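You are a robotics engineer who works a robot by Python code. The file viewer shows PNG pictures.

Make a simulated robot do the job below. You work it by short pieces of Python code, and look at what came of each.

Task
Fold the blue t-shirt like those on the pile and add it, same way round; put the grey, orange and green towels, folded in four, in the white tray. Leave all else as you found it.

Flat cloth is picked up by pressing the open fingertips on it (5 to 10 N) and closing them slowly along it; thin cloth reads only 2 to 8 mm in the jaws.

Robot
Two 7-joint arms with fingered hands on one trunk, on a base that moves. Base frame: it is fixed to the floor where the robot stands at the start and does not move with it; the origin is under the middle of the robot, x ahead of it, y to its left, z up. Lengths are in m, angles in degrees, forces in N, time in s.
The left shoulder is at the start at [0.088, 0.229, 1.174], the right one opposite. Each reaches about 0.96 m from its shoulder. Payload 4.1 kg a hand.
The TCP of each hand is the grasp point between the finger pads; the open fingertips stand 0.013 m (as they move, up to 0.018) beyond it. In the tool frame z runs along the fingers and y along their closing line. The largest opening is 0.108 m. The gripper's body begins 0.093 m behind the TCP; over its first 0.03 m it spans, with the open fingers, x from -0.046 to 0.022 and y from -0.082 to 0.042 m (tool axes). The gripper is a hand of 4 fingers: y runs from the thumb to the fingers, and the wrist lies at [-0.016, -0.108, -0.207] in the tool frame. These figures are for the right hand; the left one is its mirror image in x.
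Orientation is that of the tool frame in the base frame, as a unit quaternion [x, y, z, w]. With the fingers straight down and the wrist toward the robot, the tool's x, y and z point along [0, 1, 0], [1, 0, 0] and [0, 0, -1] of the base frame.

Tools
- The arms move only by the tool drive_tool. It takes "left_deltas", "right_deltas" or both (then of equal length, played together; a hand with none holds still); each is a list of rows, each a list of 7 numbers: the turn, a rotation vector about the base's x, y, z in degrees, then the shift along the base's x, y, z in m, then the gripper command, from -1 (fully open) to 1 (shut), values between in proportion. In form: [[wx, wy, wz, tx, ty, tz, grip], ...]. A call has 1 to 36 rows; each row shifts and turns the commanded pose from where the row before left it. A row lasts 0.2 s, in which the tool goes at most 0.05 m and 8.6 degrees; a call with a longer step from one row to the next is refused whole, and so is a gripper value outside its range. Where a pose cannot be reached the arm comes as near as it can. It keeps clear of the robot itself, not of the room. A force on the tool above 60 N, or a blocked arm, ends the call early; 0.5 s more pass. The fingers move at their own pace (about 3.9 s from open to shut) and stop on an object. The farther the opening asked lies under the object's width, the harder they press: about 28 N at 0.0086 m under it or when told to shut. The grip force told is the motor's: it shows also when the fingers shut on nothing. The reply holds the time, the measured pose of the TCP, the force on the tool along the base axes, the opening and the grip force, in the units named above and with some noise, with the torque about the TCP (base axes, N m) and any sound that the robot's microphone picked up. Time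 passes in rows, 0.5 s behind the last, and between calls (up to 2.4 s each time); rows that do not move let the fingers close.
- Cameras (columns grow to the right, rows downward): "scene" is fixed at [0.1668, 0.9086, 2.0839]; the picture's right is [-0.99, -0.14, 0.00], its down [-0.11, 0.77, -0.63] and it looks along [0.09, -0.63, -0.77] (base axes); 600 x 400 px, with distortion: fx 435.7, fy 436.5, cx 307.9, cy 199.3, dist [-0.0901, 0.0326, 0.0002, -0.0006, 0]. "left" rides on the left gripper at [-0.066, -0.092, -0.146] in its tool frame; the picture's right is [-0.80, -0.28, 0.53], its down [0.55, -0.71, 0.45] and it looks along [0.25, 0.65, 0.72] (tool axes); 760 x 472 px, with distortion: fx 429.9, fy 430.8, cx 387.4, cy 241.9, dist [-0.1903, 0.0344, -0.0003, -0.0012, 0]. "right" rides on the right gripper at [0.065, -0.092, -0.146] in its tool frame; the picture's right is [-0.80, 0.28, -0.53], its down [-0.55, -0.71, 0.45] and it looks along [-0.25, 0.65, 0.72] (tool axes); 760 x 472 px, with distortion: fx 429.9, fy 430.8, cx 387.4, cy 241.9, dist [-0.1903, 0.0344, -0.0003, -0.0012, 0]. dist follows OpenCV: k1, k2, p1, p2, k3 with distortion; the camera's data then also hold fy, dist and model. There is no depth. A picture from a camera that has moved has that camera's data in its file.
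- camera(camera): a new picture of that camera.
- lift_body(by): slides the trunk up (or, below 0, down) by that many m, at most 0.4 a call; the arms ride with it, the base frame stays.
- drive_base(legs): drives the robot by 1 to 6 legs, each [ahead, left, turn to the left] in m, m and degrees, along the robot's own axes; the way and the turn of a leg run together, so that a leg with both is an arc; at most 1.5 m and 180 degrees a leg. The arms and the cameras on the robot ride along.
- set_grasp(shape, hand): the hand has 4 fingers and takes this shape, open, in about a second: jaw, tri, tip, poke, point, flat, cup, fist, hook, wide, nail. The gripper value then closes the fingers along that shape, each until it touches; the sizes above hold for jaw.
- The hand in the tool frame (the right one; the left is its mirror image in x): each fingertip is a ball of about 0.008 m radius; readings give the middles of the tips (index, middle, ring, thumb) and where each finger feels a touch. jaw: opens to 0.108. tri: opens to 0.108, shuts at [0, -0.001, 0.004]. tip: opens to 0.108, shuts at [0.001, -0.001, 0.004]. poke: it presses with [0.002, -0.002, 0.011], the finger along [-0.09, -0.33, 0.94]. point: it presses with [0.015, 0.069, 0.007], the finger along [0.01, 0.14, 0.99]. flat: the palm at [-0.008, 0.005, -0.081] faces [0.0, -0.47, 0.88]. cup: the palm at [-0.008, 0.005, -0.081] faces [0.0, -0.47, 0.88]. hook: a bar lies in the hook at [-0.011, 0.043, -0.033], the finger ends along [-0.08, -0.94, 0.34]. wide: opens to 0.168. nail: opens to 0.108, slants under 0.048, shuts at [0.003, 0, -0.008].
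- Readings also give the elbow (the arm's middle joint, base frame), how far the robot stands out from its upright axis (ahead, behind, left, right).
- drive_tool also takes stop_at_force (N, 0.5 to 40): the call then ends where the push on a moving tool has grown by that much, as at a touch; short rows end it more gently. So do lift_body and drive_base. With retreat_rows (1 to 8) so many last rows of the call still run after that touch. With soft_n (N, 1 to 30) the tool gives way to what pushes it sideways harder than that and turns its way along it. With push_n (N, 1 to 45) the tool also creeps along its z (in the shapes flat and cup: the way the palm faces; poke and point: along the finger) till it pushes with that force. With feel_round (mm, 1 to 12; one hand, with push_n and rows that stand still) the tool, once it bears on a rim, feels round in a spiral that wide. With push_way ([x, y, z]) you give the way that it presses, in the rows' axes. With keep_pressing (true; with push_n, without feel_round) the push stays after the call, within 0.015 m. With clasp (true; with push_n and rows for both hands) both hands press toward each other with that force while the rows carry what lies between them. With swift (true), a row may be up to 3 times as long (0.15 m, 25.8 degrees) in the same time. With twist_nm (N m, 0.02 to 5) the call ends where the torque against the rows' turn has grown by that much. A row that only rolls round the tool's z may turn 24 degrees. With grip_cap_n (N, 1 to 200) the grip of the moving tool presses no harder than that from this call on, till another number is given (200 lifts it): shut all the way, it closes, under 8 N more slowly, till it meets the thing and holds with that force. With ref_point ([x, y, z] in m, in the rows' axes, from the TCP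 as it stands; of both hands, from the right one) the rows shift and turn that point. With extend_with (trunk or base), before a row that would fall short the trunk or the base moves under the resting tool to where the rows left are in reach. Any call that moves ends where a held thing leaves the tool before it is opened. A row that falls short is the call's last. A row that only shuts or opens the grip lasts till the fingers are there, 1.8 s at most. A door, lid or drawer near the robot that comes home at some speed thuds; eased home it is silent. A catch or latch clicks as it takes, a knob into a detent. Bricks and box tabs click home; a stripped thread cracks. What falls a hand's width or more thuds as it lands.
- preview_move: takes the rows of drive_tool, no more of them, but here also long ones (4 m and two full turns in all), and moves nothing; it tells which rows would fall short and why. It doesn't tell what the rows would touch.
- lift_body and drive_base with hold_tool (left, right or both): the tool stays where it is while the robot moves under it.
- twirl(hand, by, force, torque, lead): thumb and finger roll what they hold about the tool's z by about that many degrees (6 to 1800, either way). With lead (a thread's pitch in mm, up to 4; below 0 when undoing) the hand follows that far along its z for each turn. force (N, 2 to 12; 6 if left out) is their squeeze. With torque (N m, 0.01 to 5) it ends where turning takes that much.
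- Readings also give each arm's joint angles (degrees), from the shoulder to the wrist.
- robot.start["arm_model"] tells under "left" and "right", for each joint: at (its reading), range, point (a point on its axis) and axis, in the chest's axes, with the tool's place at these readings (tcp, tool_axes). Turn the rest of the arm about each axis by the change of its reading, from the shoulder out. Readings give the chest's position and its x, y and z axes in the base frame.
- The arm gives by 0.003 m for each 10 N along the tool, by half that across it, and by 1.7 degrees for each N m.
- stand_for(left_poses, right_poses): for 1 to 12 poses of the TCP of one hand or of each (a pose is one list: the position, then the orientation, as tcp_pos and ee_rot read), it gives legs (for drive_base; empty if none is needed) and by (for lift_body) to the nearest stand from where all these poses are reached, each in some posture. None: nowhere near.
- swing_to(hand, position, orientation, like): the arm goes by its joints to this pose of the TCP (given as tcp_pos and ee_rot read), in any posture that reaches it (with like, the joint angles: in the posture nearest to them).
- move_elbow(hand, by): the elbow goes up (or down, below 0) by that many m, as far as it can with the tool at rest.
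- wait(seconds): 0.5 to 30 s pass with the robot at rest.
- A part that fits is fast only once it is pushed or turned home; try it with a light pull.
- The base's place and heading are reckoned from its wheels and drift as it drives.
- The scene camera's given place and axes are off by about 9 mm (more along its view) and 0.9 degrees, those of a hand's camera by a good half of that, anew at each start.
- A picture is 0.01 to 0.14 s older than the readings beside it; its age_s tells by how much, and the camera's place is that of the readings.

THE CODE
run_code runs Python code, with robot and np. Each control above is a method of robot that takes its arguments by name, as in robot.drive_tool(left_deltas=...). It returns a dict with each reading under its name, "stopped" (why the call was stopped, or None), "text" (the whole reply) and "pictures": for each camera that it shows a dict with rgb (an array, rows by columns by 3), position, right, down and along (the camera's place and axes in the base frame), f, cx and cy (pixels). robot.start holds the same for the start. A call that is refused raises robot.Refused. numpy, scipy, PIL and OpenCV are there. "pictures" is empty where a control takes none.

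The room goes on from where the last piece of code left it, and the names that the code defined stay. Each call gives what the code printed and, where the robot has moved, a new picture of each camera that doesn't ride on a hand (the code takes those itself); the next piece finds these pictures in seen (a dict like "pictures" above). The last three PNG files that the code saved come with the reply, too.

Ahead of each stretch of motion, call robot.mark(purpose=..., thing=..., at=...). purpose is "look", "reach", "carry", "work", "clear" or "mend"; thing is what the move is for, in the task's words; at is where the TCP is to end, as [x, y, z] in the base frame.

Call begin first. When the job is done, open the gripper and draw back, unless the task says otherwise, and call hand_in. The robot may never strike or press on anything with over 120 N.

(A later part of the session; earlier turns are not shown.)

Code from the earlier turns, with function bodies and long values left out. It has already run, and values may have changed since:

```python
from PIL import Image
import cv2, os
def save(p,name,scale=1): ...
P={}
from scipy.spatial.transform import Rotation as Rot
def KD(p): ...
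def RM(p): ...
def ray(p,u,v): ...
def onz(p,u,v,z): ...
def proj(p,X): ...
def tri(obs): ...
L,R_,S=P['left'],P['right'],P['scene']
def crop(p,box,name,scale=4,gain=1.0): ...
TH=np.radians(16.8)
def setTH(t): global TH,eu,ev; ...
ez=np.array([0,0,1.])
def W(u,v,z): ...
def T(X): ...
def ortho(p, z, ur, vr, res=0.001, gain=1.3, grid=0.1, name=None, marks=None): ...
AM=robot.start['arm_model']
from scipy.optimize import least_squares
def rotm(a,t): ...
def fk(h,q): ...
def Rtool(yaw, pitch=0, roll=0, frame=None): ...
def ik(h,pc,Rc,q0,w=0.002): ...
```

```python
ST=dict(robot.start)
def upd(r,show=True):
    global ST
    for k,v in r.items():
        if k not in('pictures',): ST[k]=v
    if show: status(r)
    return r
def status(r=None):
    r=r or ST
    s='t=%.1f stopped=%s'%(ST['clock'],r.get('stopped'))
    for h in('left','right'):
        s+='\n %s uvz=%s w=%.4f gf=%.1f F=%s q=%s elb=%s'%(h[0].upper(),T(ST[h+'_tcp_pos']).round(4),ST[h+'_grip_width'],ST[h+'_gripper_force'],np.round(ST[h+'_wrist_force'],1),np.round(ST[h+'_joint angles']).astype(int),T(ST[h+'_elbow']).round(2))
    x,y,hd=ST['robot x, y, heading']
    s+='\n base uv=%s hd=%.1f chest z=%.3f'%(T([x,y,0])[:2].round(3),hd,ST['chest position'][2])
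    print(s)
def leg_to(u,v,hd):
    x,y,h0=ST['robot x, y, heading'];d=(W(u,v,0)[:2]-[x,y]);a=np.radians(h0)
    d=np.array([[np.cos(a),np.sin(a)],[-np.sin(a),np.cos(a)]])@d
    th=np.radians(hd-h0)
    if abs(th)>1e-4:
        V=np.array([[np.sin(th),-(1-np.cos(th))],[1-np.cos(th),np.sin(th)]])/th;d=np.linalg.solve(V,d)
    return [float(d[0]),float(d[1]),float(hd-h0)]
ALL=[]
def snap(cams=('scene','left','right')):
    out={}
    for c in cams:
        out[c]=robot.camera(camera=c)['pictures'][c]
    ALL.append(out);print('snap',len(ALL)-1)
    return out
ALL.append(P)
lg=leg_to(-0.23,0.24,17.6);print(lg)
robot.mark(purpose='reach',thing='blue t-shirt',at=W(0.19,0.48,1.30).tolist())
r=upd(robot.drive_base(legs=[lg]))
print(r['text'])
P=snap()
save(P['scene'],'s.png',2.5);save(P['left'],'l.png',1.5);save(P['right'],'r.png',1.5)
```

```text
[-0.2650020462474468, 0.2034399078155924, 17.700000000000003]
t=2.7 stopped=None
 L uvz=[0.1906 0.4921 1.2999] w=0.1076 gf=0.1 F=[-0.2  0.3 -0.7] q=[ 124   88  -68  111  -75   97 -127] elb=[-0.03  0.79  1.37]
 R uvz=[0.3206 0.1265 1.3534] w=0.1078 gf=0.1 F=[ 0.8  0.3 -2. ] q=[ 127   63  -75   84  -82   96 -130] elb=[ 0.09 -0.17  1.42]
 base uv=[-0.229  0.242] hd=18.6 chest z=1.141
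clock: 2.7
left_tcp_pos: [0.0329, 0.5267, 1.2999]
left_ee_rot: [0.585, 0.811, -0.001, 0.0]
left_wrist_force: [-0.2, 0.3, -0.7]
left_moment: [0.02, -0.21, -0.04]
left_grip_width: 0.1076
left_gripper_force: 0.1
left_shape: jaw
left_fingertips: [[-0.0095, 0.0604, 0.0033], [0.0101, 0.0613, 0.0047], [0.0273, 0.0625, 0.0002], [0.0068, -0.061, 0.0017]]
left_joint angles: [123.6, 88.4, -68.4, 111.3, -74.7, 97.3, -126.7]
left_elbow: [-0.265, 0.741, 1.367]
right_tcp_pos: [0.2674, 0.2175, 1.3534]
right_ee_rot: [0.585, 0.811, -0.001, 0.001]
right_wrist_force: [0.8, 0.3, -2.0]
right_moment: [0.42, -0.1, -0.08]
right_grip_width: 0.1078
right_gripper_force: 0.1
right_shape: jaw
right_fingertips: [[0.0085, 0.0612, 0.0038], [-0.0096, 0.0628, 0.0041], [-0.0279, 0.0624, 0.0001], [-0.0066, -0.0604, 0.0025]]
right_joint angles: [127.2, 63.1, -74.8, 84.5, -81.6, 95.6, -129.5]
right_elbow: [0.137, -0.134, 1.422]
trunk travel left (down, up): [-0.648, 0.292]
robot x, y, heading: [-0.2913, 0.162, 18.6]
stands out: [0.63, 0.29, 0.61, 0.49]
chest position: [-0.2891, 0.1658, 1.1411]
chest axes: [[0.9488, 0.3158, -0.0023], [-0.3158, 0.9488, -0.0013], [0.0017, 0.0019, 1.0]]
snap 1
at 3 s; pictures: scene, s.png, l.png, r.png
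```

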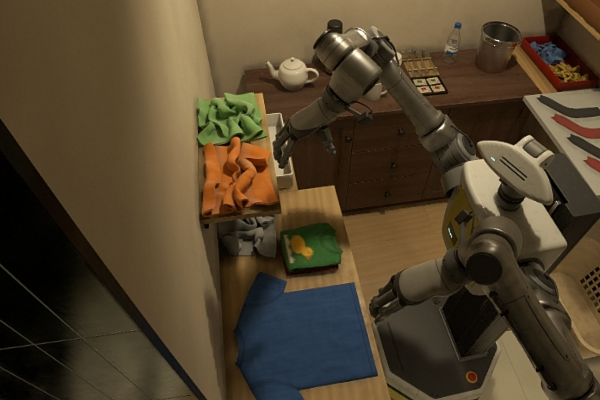

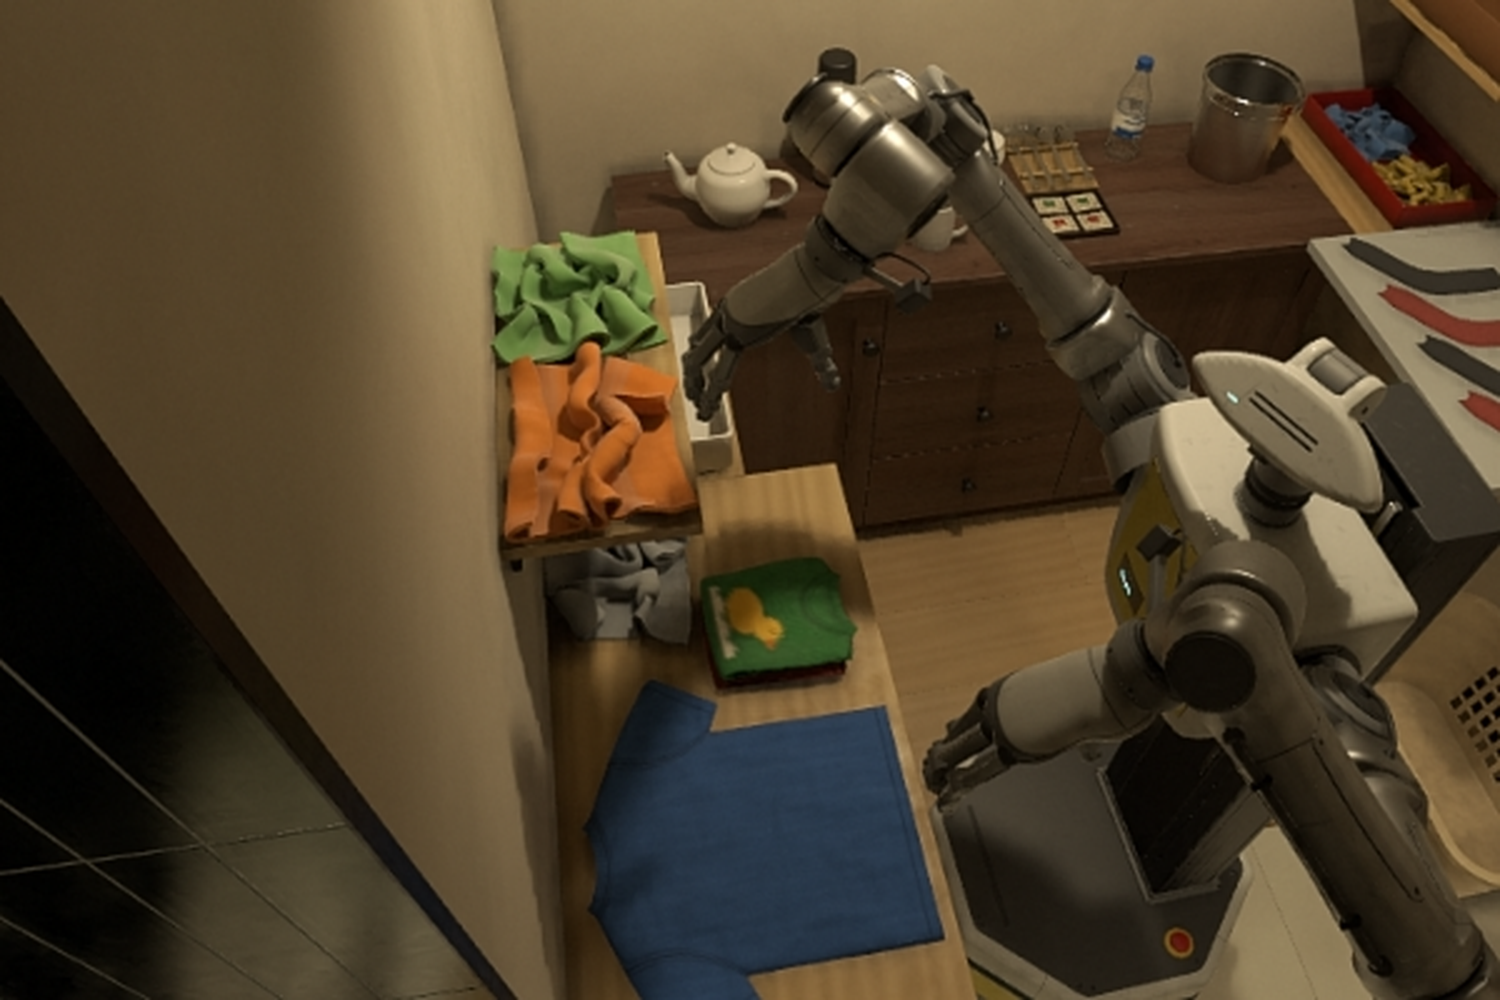

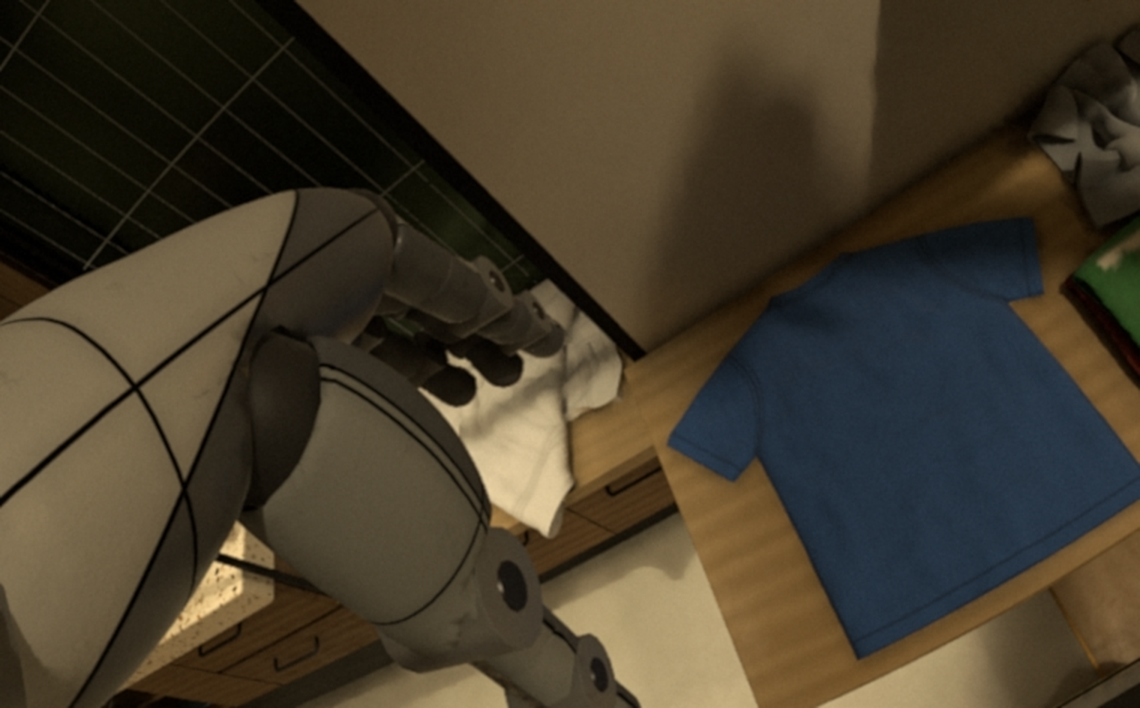

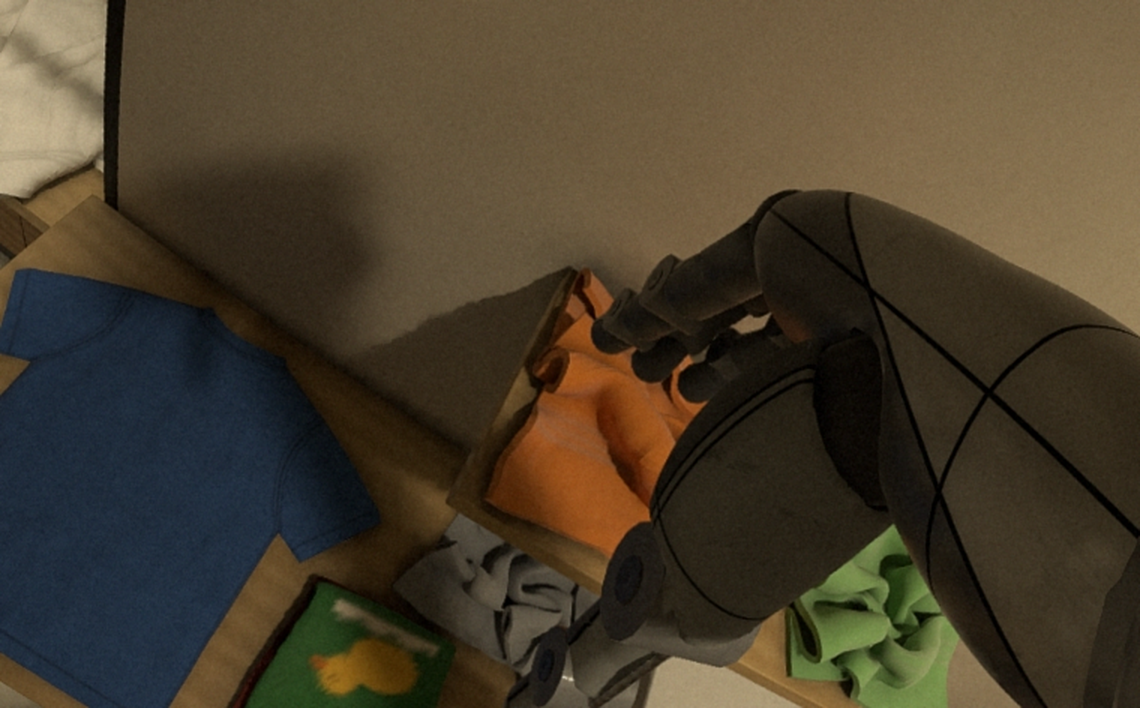

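```python
L,R_,S=P['left'],P['right'],P['scene']
pts={
'rs_top':dict(L=(1032,218),R=(381,524),S=(655,681)),
'rs_bot':dict(L=(1043,293),R=(301,562),S=(717,703)),
'r_pit':dict(L=(1009,302),R=(279,534),S=(711,732)),
'ls_top':dict(L=(668,443),R=(17,268)),
'l_pit':dict(L=(757,457),R=(30,362),S=(747,975)),
'hemL':dict(L=(858,658),S=(944,938)),
'colL':dict(L=(771,298),R=(214,309),S=(590,910)),
'colR':dict(L=(841,254),R=(285,358),S=(585,826)),
'pileFL':dict(L=(1070,277),R=(317,581),S=(722,675)),
'tabFL':dict(L=(623,368),R=(93,195)),
}
cams=dict(L=(L,1.5),R=(R_,1.5),S=(S,2.5))
for k,o in pts.items():
    ob={c:(cams[c][0],(uv[0]+.5)/cams[c][1]-.5,(uv[1]+.5)/cams[c][1]-.5) for c,uv in o.items()}
    s=k
    for pair in('LR','LS','RS'):
        if all(c in ob for c in pair):
            X,e=tri([ob[c] for c in pair]);s+='  %s %s %s'%(pair,T(X).round(3),e[0])
    print(s)
ortho(L,0.75,(0.05,0.7),(-0.35,0.75),0.0008,name='o1.png',gain=1.6)
ortho(R_,0.75,(0.05,0.7),(-0.35,0.75),0.0008,name='o2.png',gain=1.8)
ortho(S,0.75,(0.05,0.7),(-0.35,0.75),0.0008,name='o3.png');
```

```text
rs_top  LR [0.493 0.096 0.79 ] 0.0026  LS [0.466 0.106 0.841] 0.0137  RS [0.466 0.107 0.87 ] 0.0009
rs_bot  LR [0.41  0.151 0.789] 0.0028  LS [0.389 0.155 0.845] 0.0169  RS [0.391 0.156 0.877] 0.0022
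r_pit  LR [0.424 0.186 0.79 ] 0.0027  LS [0.402 0.19  0.842] 0.0139  RS [0.405 0.187 0.866] 0.0005
ls_top  LR [0.496 0.589 0.803] 0.002
l_pit  LR [0.426 0.505 0.791] 0.0015  LS [0.398 0.488 0.859] 0.0105  RS [0.407 0.478 0.857] 0.0024
hemL  LS [0.183 0.489 0.885] 0.0085
colL  LR [0.604 0.395 0.789] 0.0022  LS [0.565 0.388 0.846] 0.0105  RS [0.57  0.379 0.853] 0.0018
colR  LR [0.604 0.293 0.787] 0.0031  LS [0.564 0.291 0.847] 0.0141  RS [0.567 0.284 0.863] 0.0003
pileFL  LR [0.395 0.129 0.816] 0.0026  LS [0.378 0.129 0.863] 0.0191  RS [0.379 0.136 0.906] 0.0048
tabFL  LR [0.63  0.603 0.8  ] 0.0002
at 3 s; pictures: o1.png, o2.png, o3.png
```

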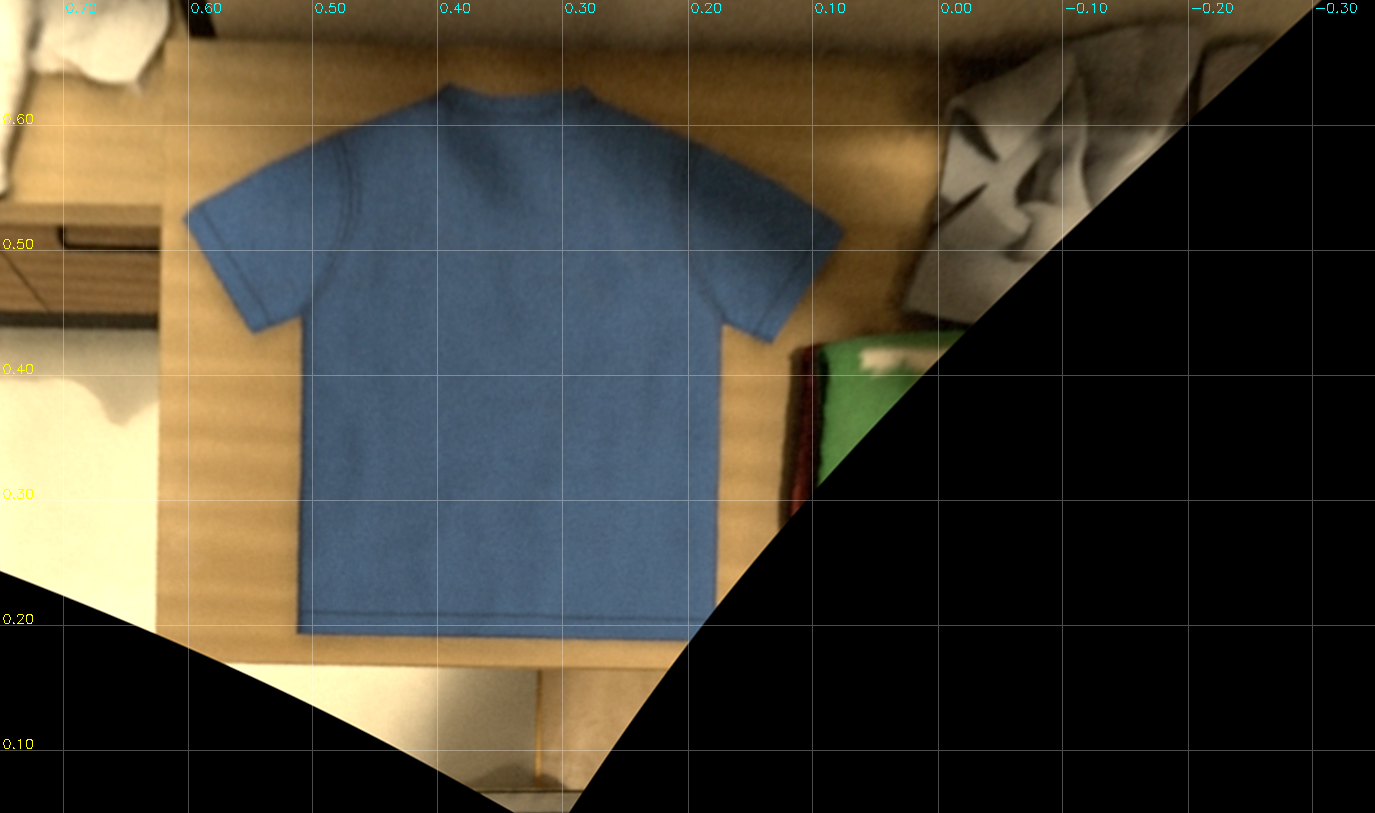

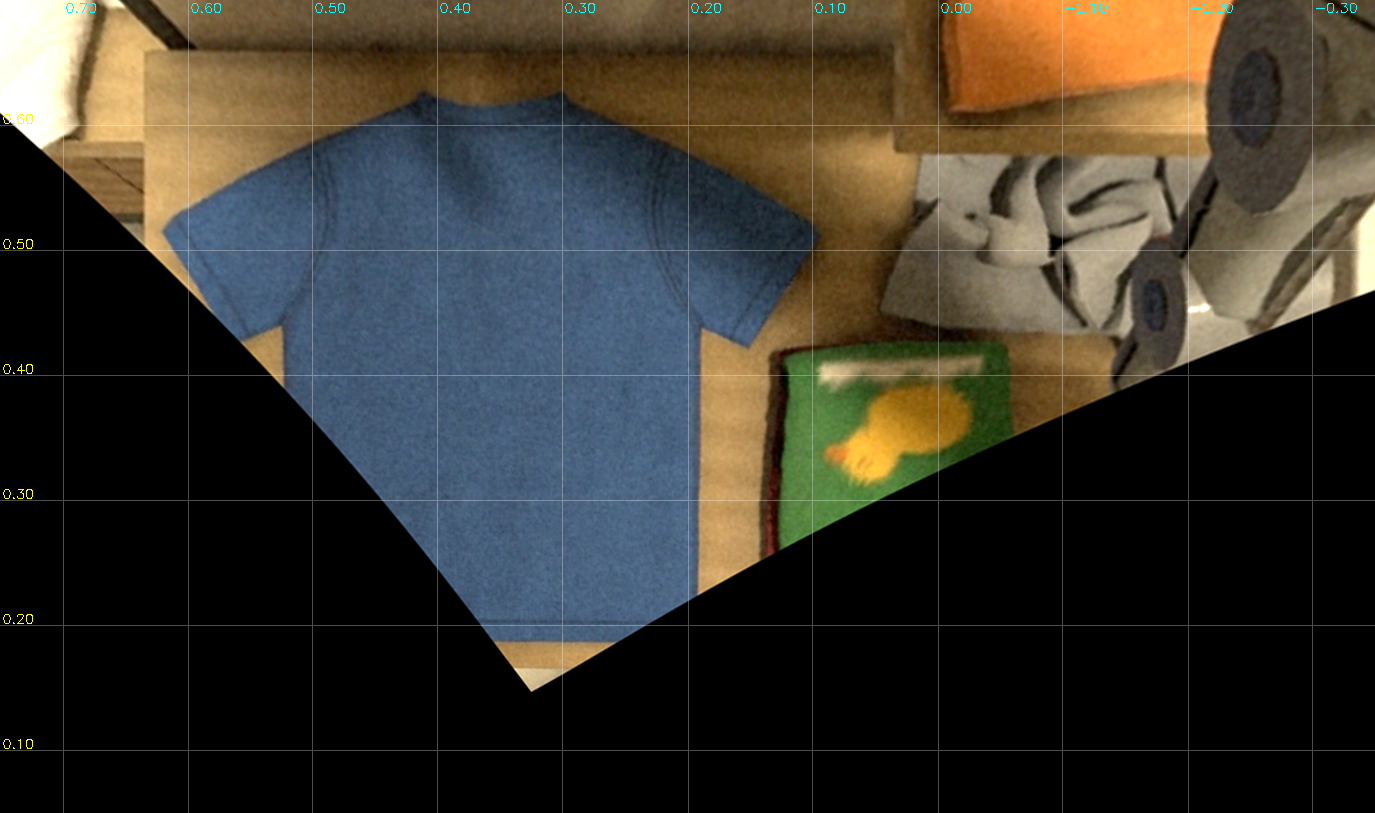

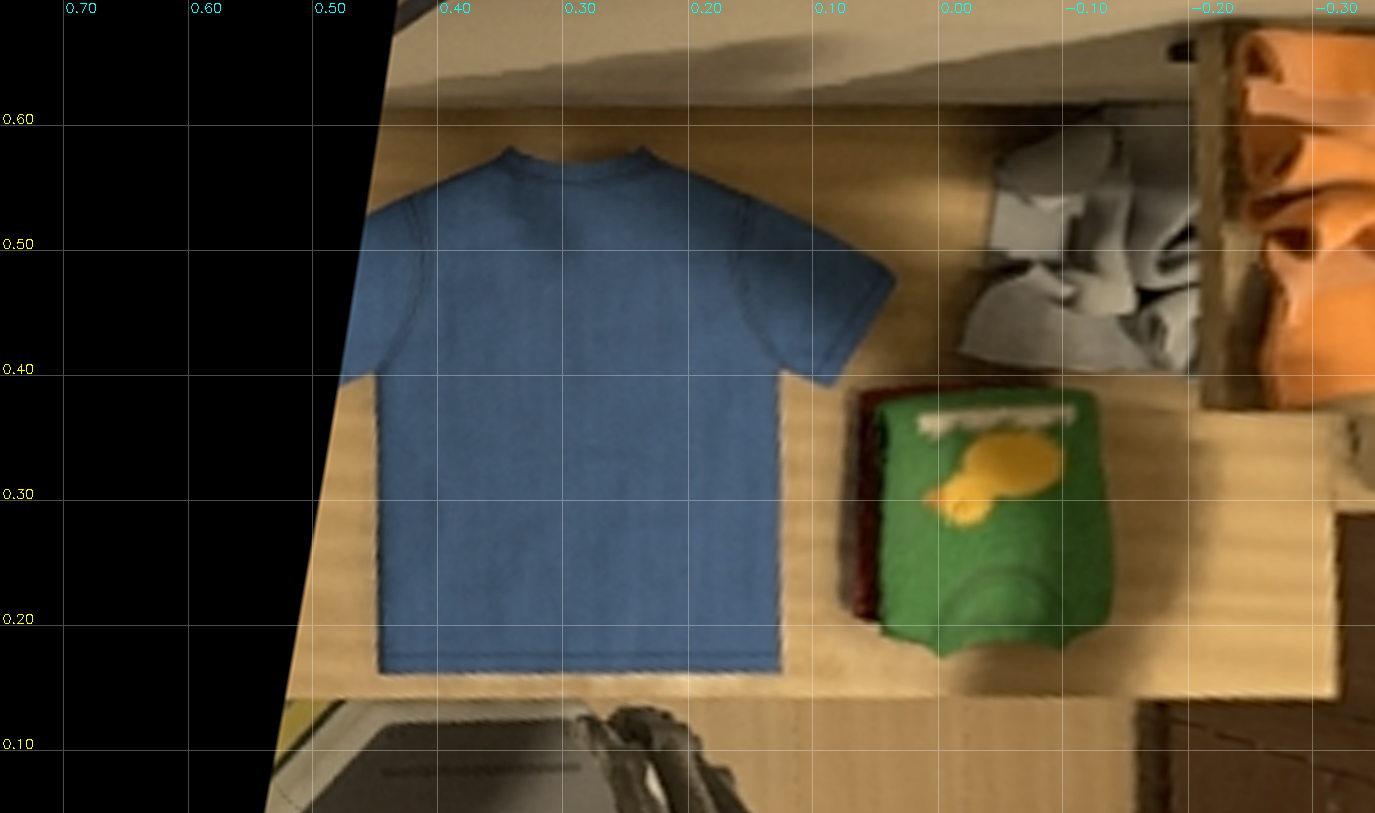

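```python
from scipy.spatial.transform import Slerp
from scipy.interpolate import PchipInterpolator, CubicSpline
def pose(h): return np.array(ST[h+'_tcp_pos'],float),Rot.from_quat(ST[h+'_ee_rot']).as_matrix()
def chest(base=None,cz=None):
    if base is None:
        c=np.array(ST['chest position'],float);A=np.array(ST['chest axes'],float).T
    else:
        c=W(base[0],base[1],ST['chest position'][2]);A=rotm([0,0,1],TH+np.radians(base[2] if len(base)>2 else 0))
    if cz is not None:c[2]=cz
    return c,A
def ikw(h,p,R,q0=None,base=None,cz=None,w=0.002):
    c,A=chest(base,cz)
    q,e,er=ik(h,A.T@(p-c),A.T@R,ST[h+'_joint angles'] if q0 is None else q0,w)
    return q,e,er,fk(h,q)[2]@A.T+c
GR={'left':-1.,'right':-1.}
def gw(w): return float(np.clip(1-2*w/0.108,-1,1))
def path(h,wps,n=400,start=None):
    # wps: list of (uvz,R or None,grip or None); returns dense samples, uniform in waypoint index
    p0,R0=start[:2] if start else pose(h);g0=start[2] if start else GR[h]
    ps=[p0];Rs=[R0];gs=[g0]
    for w in wps:
        ps.append(ps[-1] if w[0] is None else W(*w[0]));Rs.append(Rs[-1] if len(w)<2 or w[1] is None else w[1]);gs.append(gs[-1] if len(w)<3 or w[2] is None else w[2])
    k=np.arange(len(ps));s=np.linspace(0,k[-1],n)
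    Pp=PchipInterpolator(k,np.array(ps))(s) if len(ps)>2 else np.array([ps[0]+(ps[1]-ps[0])*t for t in s])
    return Pp,Slerp(k,Rot.from_matrix(np.array(Rs)))(s),np.interp(s,k,gs)
def plan(left=None,right=None,v=0.04,wv=7.5,minrows=2,ease=True,starts={}):
    D={h:path(h,w,start=starts.get(h)) for h,w in(('left',left),('right',right)) if w}
    cost=np.zeros(399)
    for h,(Pp,Rr,g) in D.items():
        c=np.maximum(np.linalg.norm(np.diff(Pp,axis=0),axis=1)/v,np.degrees((Rr[1:]*Rr[:-1].inv()).magnitude())/wv)
        cost=np.maximum(cost,c)
    cum=np.r_[0,np.cumsum(cost+1e-6)];tot=cum[-1]
    n=max(minrows,int(np.ceil(tot+(1.6 if ease and tot>2 else 0))))
    wts=np.ones(n)
    if ease and n>=4: wts[0]=wts[-1]=0.4;wts[1]=wts[-2]=0.8
    tt=np.r_[0,np.cumsum(wts)]/wts.sum()*tot
    idx=np.interp(tt,cum,np.arange(400));out={};tr={}
    for h,(Pp,Rr,g) in D.items():
        p=np.stack([np.interp(idx,np.arange(400),Pp[:,i]) for i in range(3)],1);R=Slerp(np.arange(400),Rr)(np.clip(idx,0,399));gg=np.interp(idx,np.arange(400),g)
        out[h+'_deltas']=np.c_[np.degrees((R[1:]*R[:-1].inv()).as_rotvec()),np.diff(p,axis=0),np.clip(gg[1:],-1,1)].tolist();tr[h]=(p,R.as_matrix())
    return out,tr
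def run(rows,show=True,**kw):
    n=len(next(iter(rows.values())))
    for i in range(0,n,36):
        part={k:v[i:i+36] for k,v in rows.items()}
        r=robot.drive_tool(**part,**kw)
        for k,v in part.items(): GR[k.split('_')[0]]=v[-1][6]
        upd(r,False)
        if r['stopped']: break
    if show: status(r)
    return r
def prev(rows):
    n=len(next(iter(rows.values())))
    if n>36:
        def merge(v):
            o=[]
            for i in range(0,len(v),2):
                a=np.array(v[i:i+2]);rv=Rot.identity()
                for x in a: rv=Rot.from_rotvec(np.radians(x[:3]))*rv
                o.append(list(np.degrees(rv.as_rotvec()))+list(a[:,3:6].sum(0))+[a[-1,6]])
            return o
        rows={k:merge(v) for k,v in rows.items()}
    r=robot.preview_move(**rows);print(n,'rows;',r['text']);return r
for h,p,yaws in(('left',(0.47,0.555,0.81),(0,30,-30,-90)),('left',(0.47,0.305,0.82),(0,30,-30,-90)),('right',(0.21,0.485,0.81),(0,20,45,90)),('right',(0.21,0.37,0.82),(0,20,45,90))):
    for yaw in yaws:
      for roll in (0,-30,30):
        q,e,er,pts=ikw(h,W(*p),Rtool(yaw,0,roll),[67,47,-75,90,-125,60,-128])
        print(h,p,yaw,roll,q.round(0),round(e,3),round(er,1),T(pts[3]).round(2),T(pts[5]).round(2))
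```

```text
left (0.47, 0.555, 0.81) 0 0 [  63.   64.  -71.   85. -120.   49. -135.] 0.0 0.0 [0.11 0.77 1.12] [0.36 0.57 1.02]
left (0.47, 0.555, 0.81) 0 -30 [  39.   60.  -43.   74.  -87.   39. -167.] 0.0 0.0 [0.05 0.78 1.01] [0.36 0.67 0.98]
left (0.47, 0.555, 0.81) 0 30 [  74.   54.  -82.   89. -140.   74. -128.] 0.0 0.0 [0.17 0.7  1.13] [0.36 0.47 1.  ]
left (0.47, 0.555, 0.81) 30 0 [  66.   58.  -70.   87. -132.   71. -100.] 0.0 0.0 [0.14 0.74 1.11] [0.37 0.51 1.02]
left (0.47, 0.555, 0.81) 30 -30 [  48.   67.  -56.   92. -132.   43.  -92.] 0.0 0.0 [0.06 0.8  1.07] [0.32 0.6  0.98]
left (0.47, 0.555, 0.81) 30 30 [  80.   43.  -89.   71. -129.   88. -110.] 0.0 0.0 [0.21 0.64 1.14] [0.42 0.42 1.  ]
left (0.47, 0.555, 0.81) -30 0 [  79.   66. -101.   82.  -90.   23. -171.] 0.008 6.4 [0.12 0.76 1.18] [0.36 0.6  1.01]
left (0.47, 0.555, 0.81) -30 -30 [  46.   61.  -49.   77.  -90.   47. -171.] 0.03 21.0 [0.07 0.78 1.04] [0.37 0.64 1.01]
left (0.47, 0.555, 0.81) -30 30 [  71.   63.  -83.   94. -138.   48. -151.] 0.0 0.0 [0.13 0.75 1.14] [0.33 0.53 1.  ]
left (0.47, 0.555, 0.81) -90 0 [  96.   39. -145.   49. -163.  -64. -113.] 0.0 0.0 [0.22 0.6  1.21] [0.49 0.66 1.02]
left (0.47, 0.555, 0.81) -90 -30 [  80.   25. -146.    7. -163. -101.  -89.] 0.025 7.9 [0.23 0.54 1.08] [0.54 0.65 1.  ]
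left (0.47, 0.555, 0.81) -90 30 [  97.   58. -131.   80. -163.  -26. -142.] 0.0 0.0 [0.16 0.7  1.25] [0.38 0.66 1.  ]
left (0.47, 0.305, 0.82) 0 0 [  73.   37.  -72.   84. -132.   68. -113.] 0.0 0.0 [0.21 0.61 1.09] [0.36 0.32 1.03]
left (0.47, 0.305, 0.82) 0 -30 [  60.   45.  -62.   85. -121.   41. -115.] 0.0 0.0 [0.16 0.68 1.04] [0.36 0.42 0.99]
left (0.47, 0.305, 0.82) 0 30 [  83.   23.  -83.   73. -137.   88. -120.] 0.0 0.0 [0.24 0.51 1.12] [0.36 0.22 1.01]
left (0.47, 0.305, 0.82) 30 0 [  76.   30.  -72.   78. -136.   88.  -87.] 0.0 0.0 [0.23 0.56 1.09] [0.37 0.26 1.03]
left (0.47, 0.305, 0.82) 30 -30 [  60.   40.  -59.   96. -150.   70.  -72.] 0.0 0.0 [0.18 0.65 1.03] [0.32 0.35 0.99]
left (0.47, 0.305, 0.82) 30 30 [  84.   12.  -80.   49. -133.  101. -109.] 0.0 0.0 [0.24 0.43 1.11] [0.42 0.17 1.01]
left (0.47, 0.305, 0.82) -30 0 [  71.   41.  -71.   79. -114.   49. -153.] 0.0 0.0 [0.2  0.64 1.09] [0.38 0.37 1.03]
left (0.47, 0.305, 0.82) -30 -30 [  56.   40.  -55.   70.  -90.   46. -171.] 0.007 4.8 [0.16 0.66 1.01] [0.42 0.45 1.  ]
left (0.47, 0.305, 0.82) -30 30 [  80.   34.  -83.   87. -141.   69. -137.] 0.0 0.0 [0.23 0.58 1.13] [0.33 0.28 1.01]
left (0.47, 0.305, 0.82) -90 0 [ 105.   22. -138.   59. -163.  -46.  -96.] 0.0 0.0 [0.24 0.47 1.24] [0.49 0.41 1.03]
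left (0.47, 0.305, 0.82) -90 -30 [  92.   43. -109.   87.  -90.   19. -171.] 0.063 49.5 [0.22 0.62 1.2 ] [0.34 0.37 1.02]
left (0.47, 0.305, 0.82) -90 30 [ 105.   35. -126.   86. -155.   -5. -132.] 0.0 0.0 [0.22 0.55 1.27] [0.38 0.41 1.01]
right (0.21, 0.485, 0.81) 0 0 [  87.   -3.  -81.   86. -134.   94.  -73.] 0.0 0.0 [0.21 0.17 1.1 ] [0.1  0.47 1.02]
right (0.21, 0.485, 0.81) 0 -30 [  90.  -19.  -81.   59. -133.  110.  -98.] 0.0 0.0 [0.15 0.26 1.09] [0.1  0.57 1.  ]
right (0.21, 0.485, 0.81) 0 30 [  70.   10.  -77.  106. -155.   81.  -60.] 0.0 0.0 [0.22 0.06 1.02] [0.1  0.37 0.98]
right (0.21, 0.485, 0.81) 20 0 [  80.    3.  -77.   93. -141.   87.  -93.] 0.0 0.0 [0.22 0.12 1.07] [0.11 0.43 1.02]
right (0.21, 0.485, 0.81) 20 -30 [  90.  -13.  -83.   74. -137.  103. -106.] 0.0 0.0 [0.18 0.23 1.1 ] [0.08 0.53 1.  ]
right (0.21, 0.485, 0.81) 20 30 [  69.   16.  -75.  103. -147.   61.  -81.] 0.0 0.0 [0.22 0.01 1.02] [0.15 0.34 0.98]
right (0.21, 0.485, 0.81) 45 0 [  83.    9.  -81.   95. -133.   65. -113.] 0.0 0.0 [0.24 0.09 1.1 ] [0.14 0.4  1.02]
right (0.21, 0.485, 0.81) 45 -30 [  88.   -5.  -84.   89. -143.   91. -119.] 0.0 0.0 [0.2  0.18 1.1 ] [0.07 0.47 1.  ]
right (0.21, 0.485, 0.81) 45 30 [  65.   18.  -71.   91. -119.   44. -129.] 0.0 0.0 [ 0.22 -0.01  1.  ] [0.22 0.33 0.98]
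right (0.21, 0.485, 0.81) 90 0 [  98.   12. -103.   86.  -90.   22. -171.] 0.005 3.5 [0.24 0.09 1.19] [0.21 0.37 1.02]
right (0.21, 0.485, 0.81) 90 -30 [  85.   10.  -86.  101. -143.   56. -153.] 0.0 0.0 [0.24 0.08 1.11] [0.12 0.38 1.  ]
right (0.21, 0.485, 0.81) 90 30 [  73.   14.  -78.   82.  -90.   46. -171.] 0.026 18.7 [0.23 0.03 1.04] [0.24 0.36 1.01]
right (0.21, 0.37, 0.82) 0 0 [  76.   13.  -76.  109. -141.  104.  -76.] 0.0 0.0 [0.23 0.05 1.06] [0.1  0.35 1.03]
right (0.21, 0.37, 0.82) 0 -30 [  88.   -2.  -85.   87. -127.  114.  -87.] 0.0 0.0 [0.22 0.16 1.11] [0.1  0.46 1.01]
right (0.21, 0.37, 0.82) 0 30 [  68.   27.  -77.  123. -154.   81.  -58.] 0.0 0.0 [ 0.22 -0.06  1.03] [0.1  0.25 0.99]
right (0.21, 0.37, 0.82) 20 0 [  79.   19.  -79.  113. -139.   88.  -89.] 0.0 0.0 [0.24 0.02 1.09] [0.11 0.32 1.03]
right (0.21, 0.37, 0.82) 20 -30 [  87.    2.  -85.   98. -136.  108.  -99.] 0.0 0.0 [0.23 0.14 1.11] [0.08 0.42 1.01]
right (0.21, 0.37, 0.82) 20 30 [  55.   31.  -64.  118. -144.   64.  -94.] 0.0 0.0 [ 0.18 -0.11  0.98] [0.15 0.22 0.99]
right (0.21, 0.37, 0.82) 45 0 [  73.   25.  -75.  113. -136.   71. -118.] 0.0 0.0 [ 0.23 -0.04  1.06] [0.14 0.28 1.03]
right (0.21, 0.37, 0.82) 45 -30 [  86.   10.  -86.  111. -144.   96. -114.] 0.0 0.0 [0.24 0.09 1.11] [0.07 0.36 1.01]
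right (0.21, 0.37, 0.82) 45 30 [  61.   35.  -70.  105. -114.   42. -134.] 0.0 0.0 [ 0.2  -0.12  1.01] [0.22 0.21 0.99]
right (0.21, 0.37, 0.82) 90 0 [ 103.   26. -114.  102.  -90.   12. -171.] 0.003 2.7 [0.24 0.01 1.25] [0.21 0.26 1.03]
right (0.21, 0.37, 0.82) 90 -30 [  81.   27.  -86.  119. -146.   57. -153.] 0.0 0.0 [ 0.24 -0.03  1.11] [0.12 0.26 1.01]
right (0.21, 0.37, 0.82) 90 30 [  70.   29.  -77.   97.  -90.   49. -171.] 0.027 19.2 [ 0.23 -0.07  1.05] [0.24 0.26 1.02]
at 3 s; pictures: none, as the robot has not moved
```

```python
g5=gw(0.05)
rows,tr=plan(left=[((0.39,0.55,1.09),Rtool(0),-0.45),((0.47,0.555,0.90),Rtool(5),g5)],
             right=[((0.23,0.28,1.11),Rtool(5),-0.45),((0.22,0.47,0.90),Rtool(8),g5)],v=0.045)
r=prev(rows);print({k:v for k,v in r.items() if k!='text'})
```

```text
15 rows; every row is in reach
left fingertips at the last pose, as now bent (base frame): [[0.34, 0.685, 0.897], [0.333, 0.702, 0.897], [0.327, 0.719, 0.901], [0.222, 0.652, 0.899]]
right fingertips at the last pose, as now bent (base frame): [[0.119, 0.547, 0.896], [0.128, 0.53, 0.896], [0.136, 0.514, 0.9], [0.016, 0.48, 0.898]]
{'stopped': None, 'every row is in reach': '', 'left fingertips at the last pose, as now bent (base frame)': [[0.34, 0.685, 0.897], [0.333, 0.702, 0.897], [0.327, 0.719, 0.901], [0.222, 0.652, 0.899]], 'right fingertips at the last pose, as now bent (base frame)': [[0.119, 0.547, 0.896], [0.128, 0.53, 0.896], [0.136, 0.514, 0.9], [0.016, 0.48, 0.898]], 'pictures': {}}
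at 3 s; pictures: scene
```

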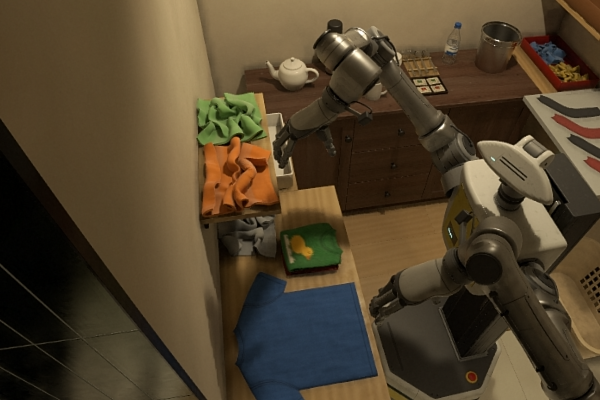

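```python
robot.mark(purpose='reach',thing='blue t-shirt',at=W(0.47,0.555,0.90).tolist())
r=run(rows)
print(ST['left_fingertips'],ST['right_fingertips'])
P=snap()
def show(P,sc=1.5,gain=1.5):
    for c,n in(('left','l.png'),('right','r.png')):
        if c in P:
            a=np.clip(255*((np.asarray(P[c]['rgb'])/255.)*gain)**0.85,0,255).astype(np.uint8)
            im=Image.fromarray(a);im.resize((int(im.width*sc),int(im.height*sc)),Image.LANCZOS).save(n)
def shows(P,box=(170,180,420,400),sc=5): crop(P['scene'],box,'s.png',sc,1.3)
shows(P);show(P)
```

```text
t=6.7 stopped=None
 L uvz=[0.4702 0.5536 0.9006] w=0.0508 gf=0.0 F=[-1.9  0.4  0.1] q=[  82   69  -86   90 -111   52 -126] elb=[0.11 0.76 1.21]
 R uvz=[0.221  0.468  0.9003] w=0.0486 gf=0.1 F=[-0.5  0.5  0.1] q=[ 110    6  -90   94 -113   77  -70] elb=[0.21 0.16 1.26]
 base uv=[-0.229  0.242] hd=18.6 chest z=1.142
[[-0.008, 0.033, 0.0042], [0.0102, 0.0319, 0.0041], [0.0272, 0.0339, 0.0011], [0.0027, -0.0329, 0.0026]] [[0.0083, 0.0336, 0.0038], [-0.0098, 0.0322, 0.0037], [-0.0269, 0.033, 0.0017], [-0.0018, -0.0328, 0.0021]]
snap 2
at 7 s; pictures: scene, s.png, l.png, r.png
```

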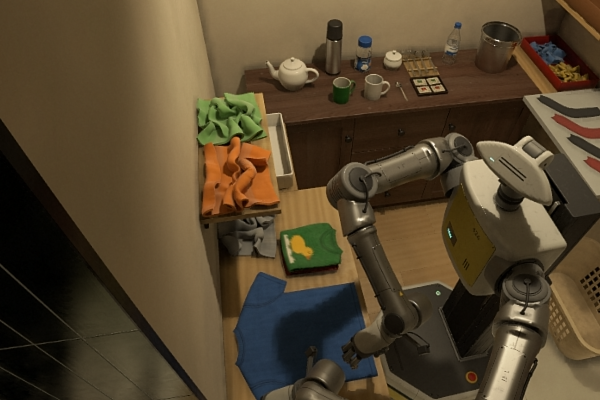

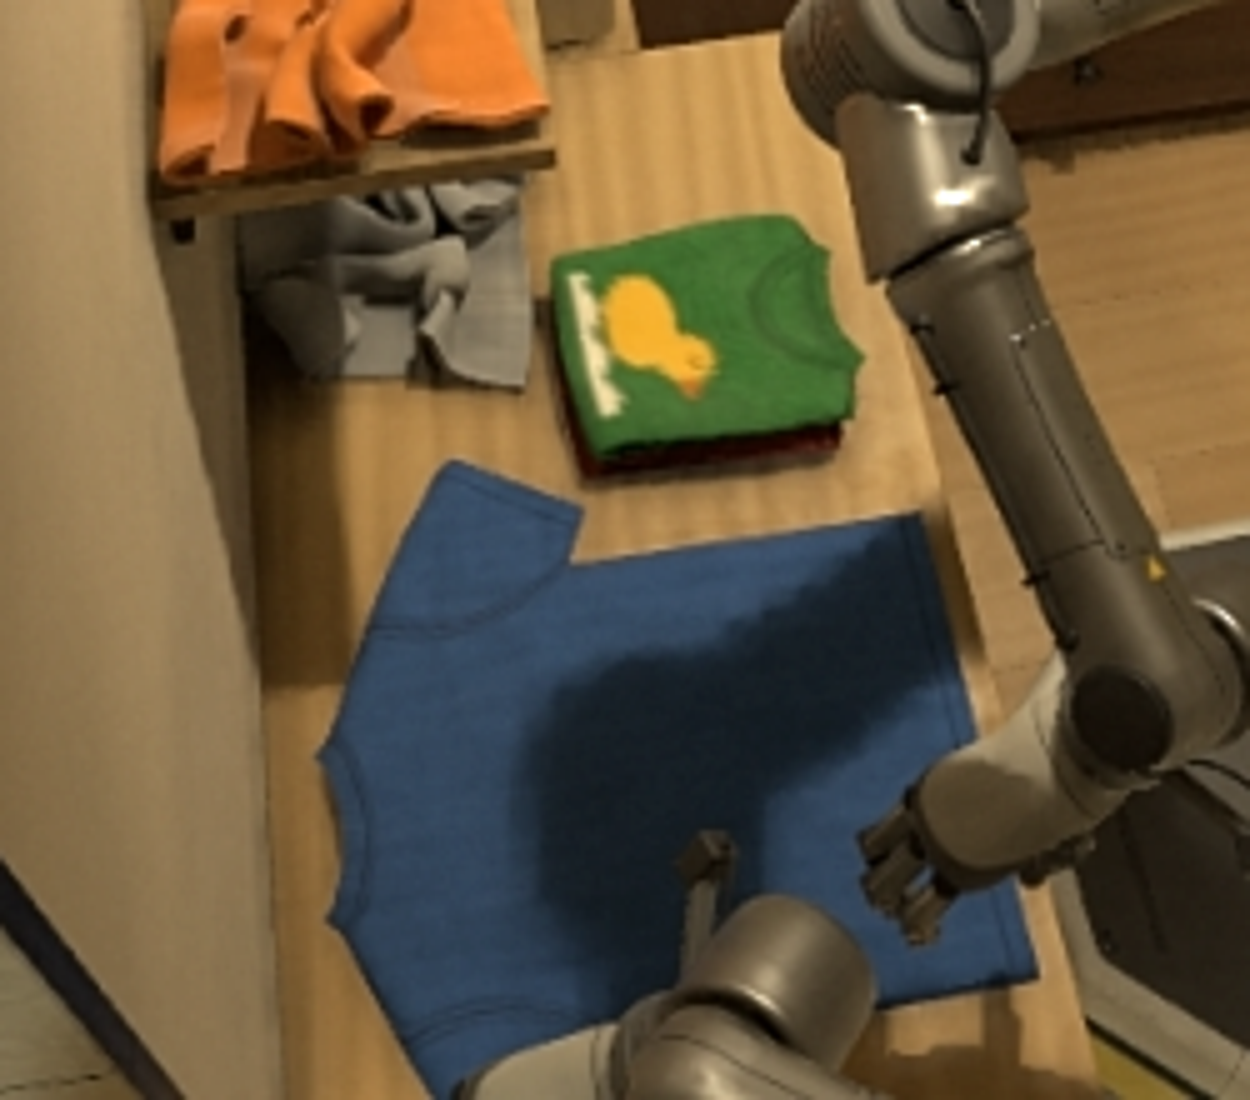

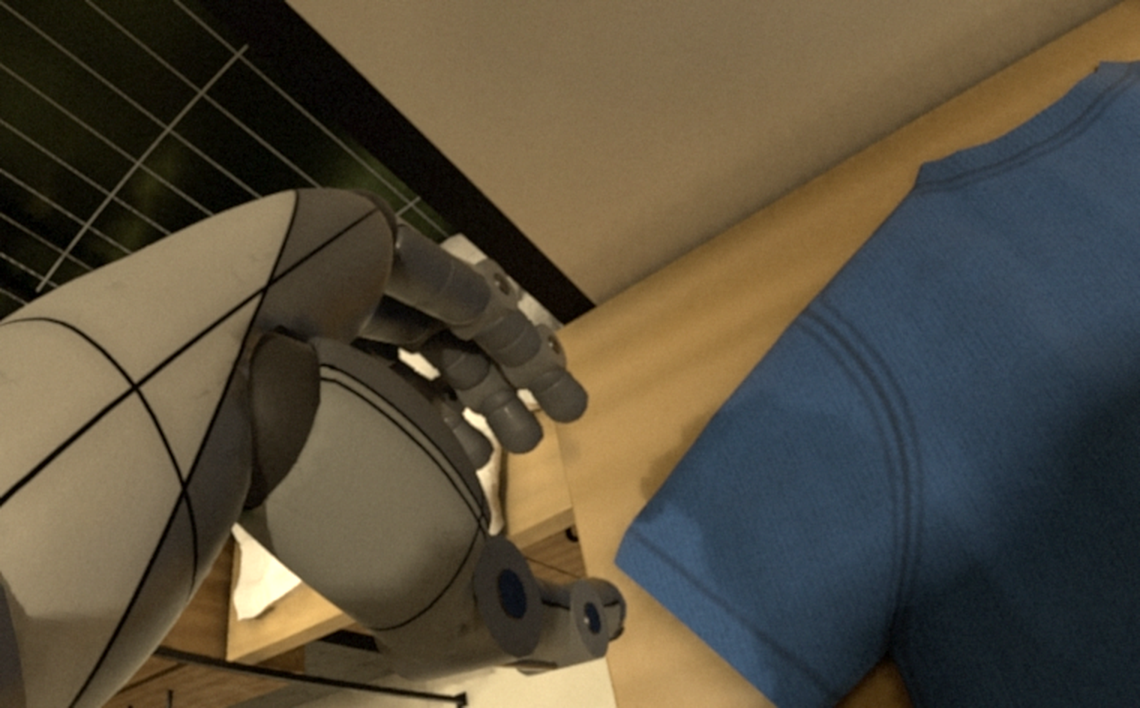

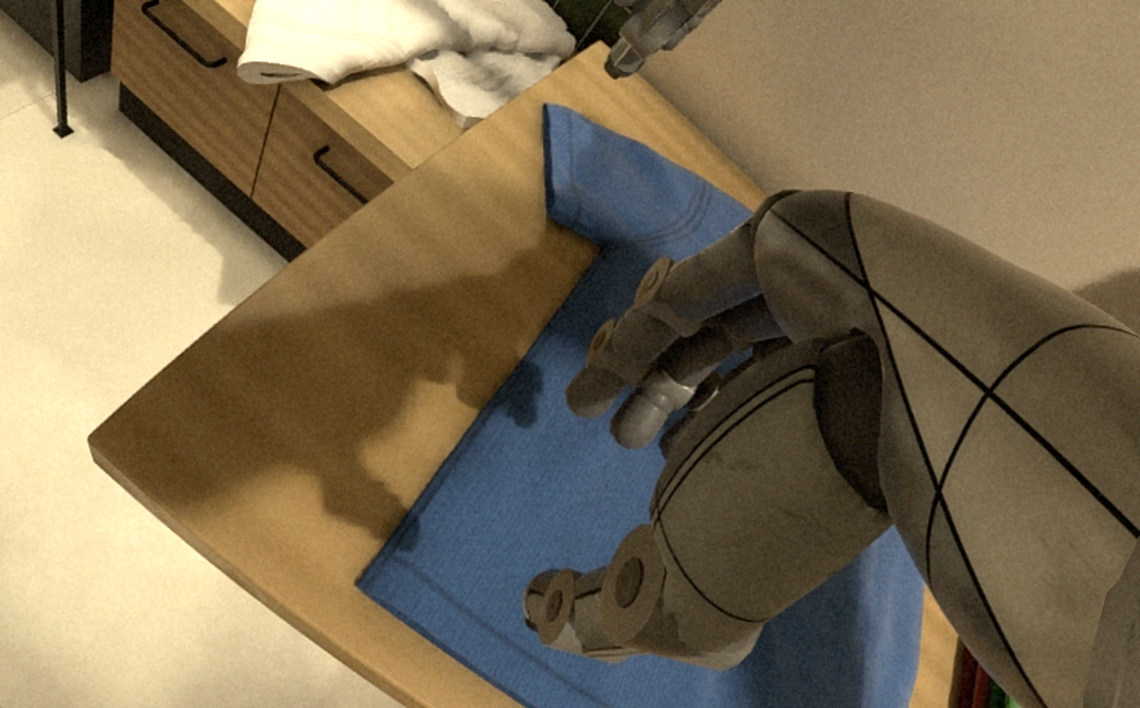

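```python
OBS=[]
def addobs(si,c,sc,d,off=(0,0)):
    for k,(u,v) in d.items(): OBS.append((si,c,k,(u+.5)/sc-.5+off[0],(v+.5)/sc-.5+off[1]))
cn=dict(L='left',R='right',S='scene')
for k,o in pts.items() if isinstance(pts,dict) else []: pass
pts1={
'rs_top':dict(L=(1032,218),R=(381,524),S=(655,681)),
'rs_bot':dict(L=(1043,293),R=(301,562),S=(717,703)),
'r_pit':dict(L=(1009,302),R=(279,534),S=(711,732)),
'ls_top':dict(L=(668,443),R=(17,268)),
'ls_bot':dict(L=(734,480)),
'l_pit':dict(L=(757,457),R=(30,362),S=(747,975)),
'hemL':dict(L=(858,658),S=(944,938)),
'colL':dict(L=(771,298),R=(214,309),S=(590,910)),
'colR':dict(L=(841,254),R=(285,358),S=(585,826)),
'hemR':dict(S=(886,706)),
'tabFL':dict(L=(623,368),R=(93,195)),
}
for k,o in pts1.items():
    for c,uv in o.items(): addobs(1,cn[c],2.5 if c=='S' else 1.5,{k:uv})
addobs(2,'left',1.5,dict(ls_top=(615,562),l_pit=(888,654),colL=(920,165),colR=(1100,62),tabFL=(549,331)))
addobs(2,'right',1.5,dict(ls_top=(545,103),ls_bot=(549,214),l_pit=(603,247),hemL=(357,582),tabFL=(600,41),tabNL=(88,438)))
OBS=[o for o in OBS if not(o[2]=='tabFL' and o[:2]==(2,'left'))]
CAL={c:np.zeros(6) for c in('left','right','scene')}
def corr(p,x):
    q=dict(p);R=RM(p);R2=Rot.from_rotvec(x[:3]).as_matrix()@R
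    q['right'],q['down'],q['along']=R2;q['position']=np.array(p['position'])+R.T@x[3:];return q
def BA(OBS,planar,zfix=None):
    names=sorted({o[2] for o in OBS});X0=[]
    for n in names:
        o=[o for o in OBS if o[2]==n][0];X0.append(onz(ALL[o[0]][o[1]],o[3],o[4],0.795))
    def f(x):
        cal=dict(left=x[:6],right=x[6:12],scene=x[12:18]);zt=x[18];X=x[19:].reshape(-1,3);r=[]
        C={}
        for si,c,k,u,v in OBS:
            if (si,c) not in C: C[si,c]=corr(ALL[si][c],cal[c])
            r+=list((proj(C[si,c],X[names.index(k)])[0]-[u,v])/1.2)
        for c,s in(('left',1),('right',1),('scene',3)): r+=list(cal[c][:3]/np.radians(0.35*s))+list(cal[c][3:]/(0.0035*s*(2 if c=='scene' else 1)))
        for i,n in enumerate(names):
            if n in planar: r.append((X[i,2]-zt-planar[n])/0.001)
        if zfix: r.append((zt-zfix)/0.001)
        return np.array(r)
    s=least_squares(f,np.r_[np.zeros(18),0.795,np.ravel(X0)],loss='soft_l1')
    x=s.x;CAL.update(left=x[:6],right=x[6:12],scene=x[12:18])
    print('zt',x[18],'rms px',np.sqrt(np.mean(s.fun[:2*len(OBS)]**2))*1.2)
    for c in CAL: print(c,np.degrees(CAL[c][:3]).round(2),CAL[c][3:])
    return {n:T(p) for n,p in zip(names,x[19:].reshape(-1,3))}
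planar={k:0.003 for k in pts1};planar['tabFL']=0;planar['tabNL']=0
PT=BA(OBS,planar)
for k,v in PT.items():print(k,v.round(4))
def C(c,si=-1): return corr(ALL[si][c],CAL[c])
```

```text
zt 0.8135676915849133 rms px 0.49821758744681577
left [ 0.2  -0.01  0.46] [ 0.0021 -0.0015 -0.0002]
right [0.29 0.52 0.19] [-0.0011 -0.0002 -0.0007]
scene [ 0.78  0.01 -0.46] [ 0.0006  0.0069 -0.0151]
colL [0.5824 0.3932 0.8165]
colR [0.581  0.2944 0.8167]
hemL [0.184  0.498  0.8166]
hemR [0.1818 0.1952 0.8166]
l_pit [0.4111 0.4983 0.8164]
ls_bot [0.4009 0.5326 0.8165]
ls_top [0.4813 0.5834 0.817 ]
r_pit [0.4104 0.1913 0.8165]
rs_bot [0.3975 0.1574 0.8165]
rs_top [0.477  0.1056 0.8166]
tabFL [0.6125 0.5983 0.8134]
tabNL [0.1641 0.5992 0.8136]
at 7 s; pictures: none, as the robot has not moved
```

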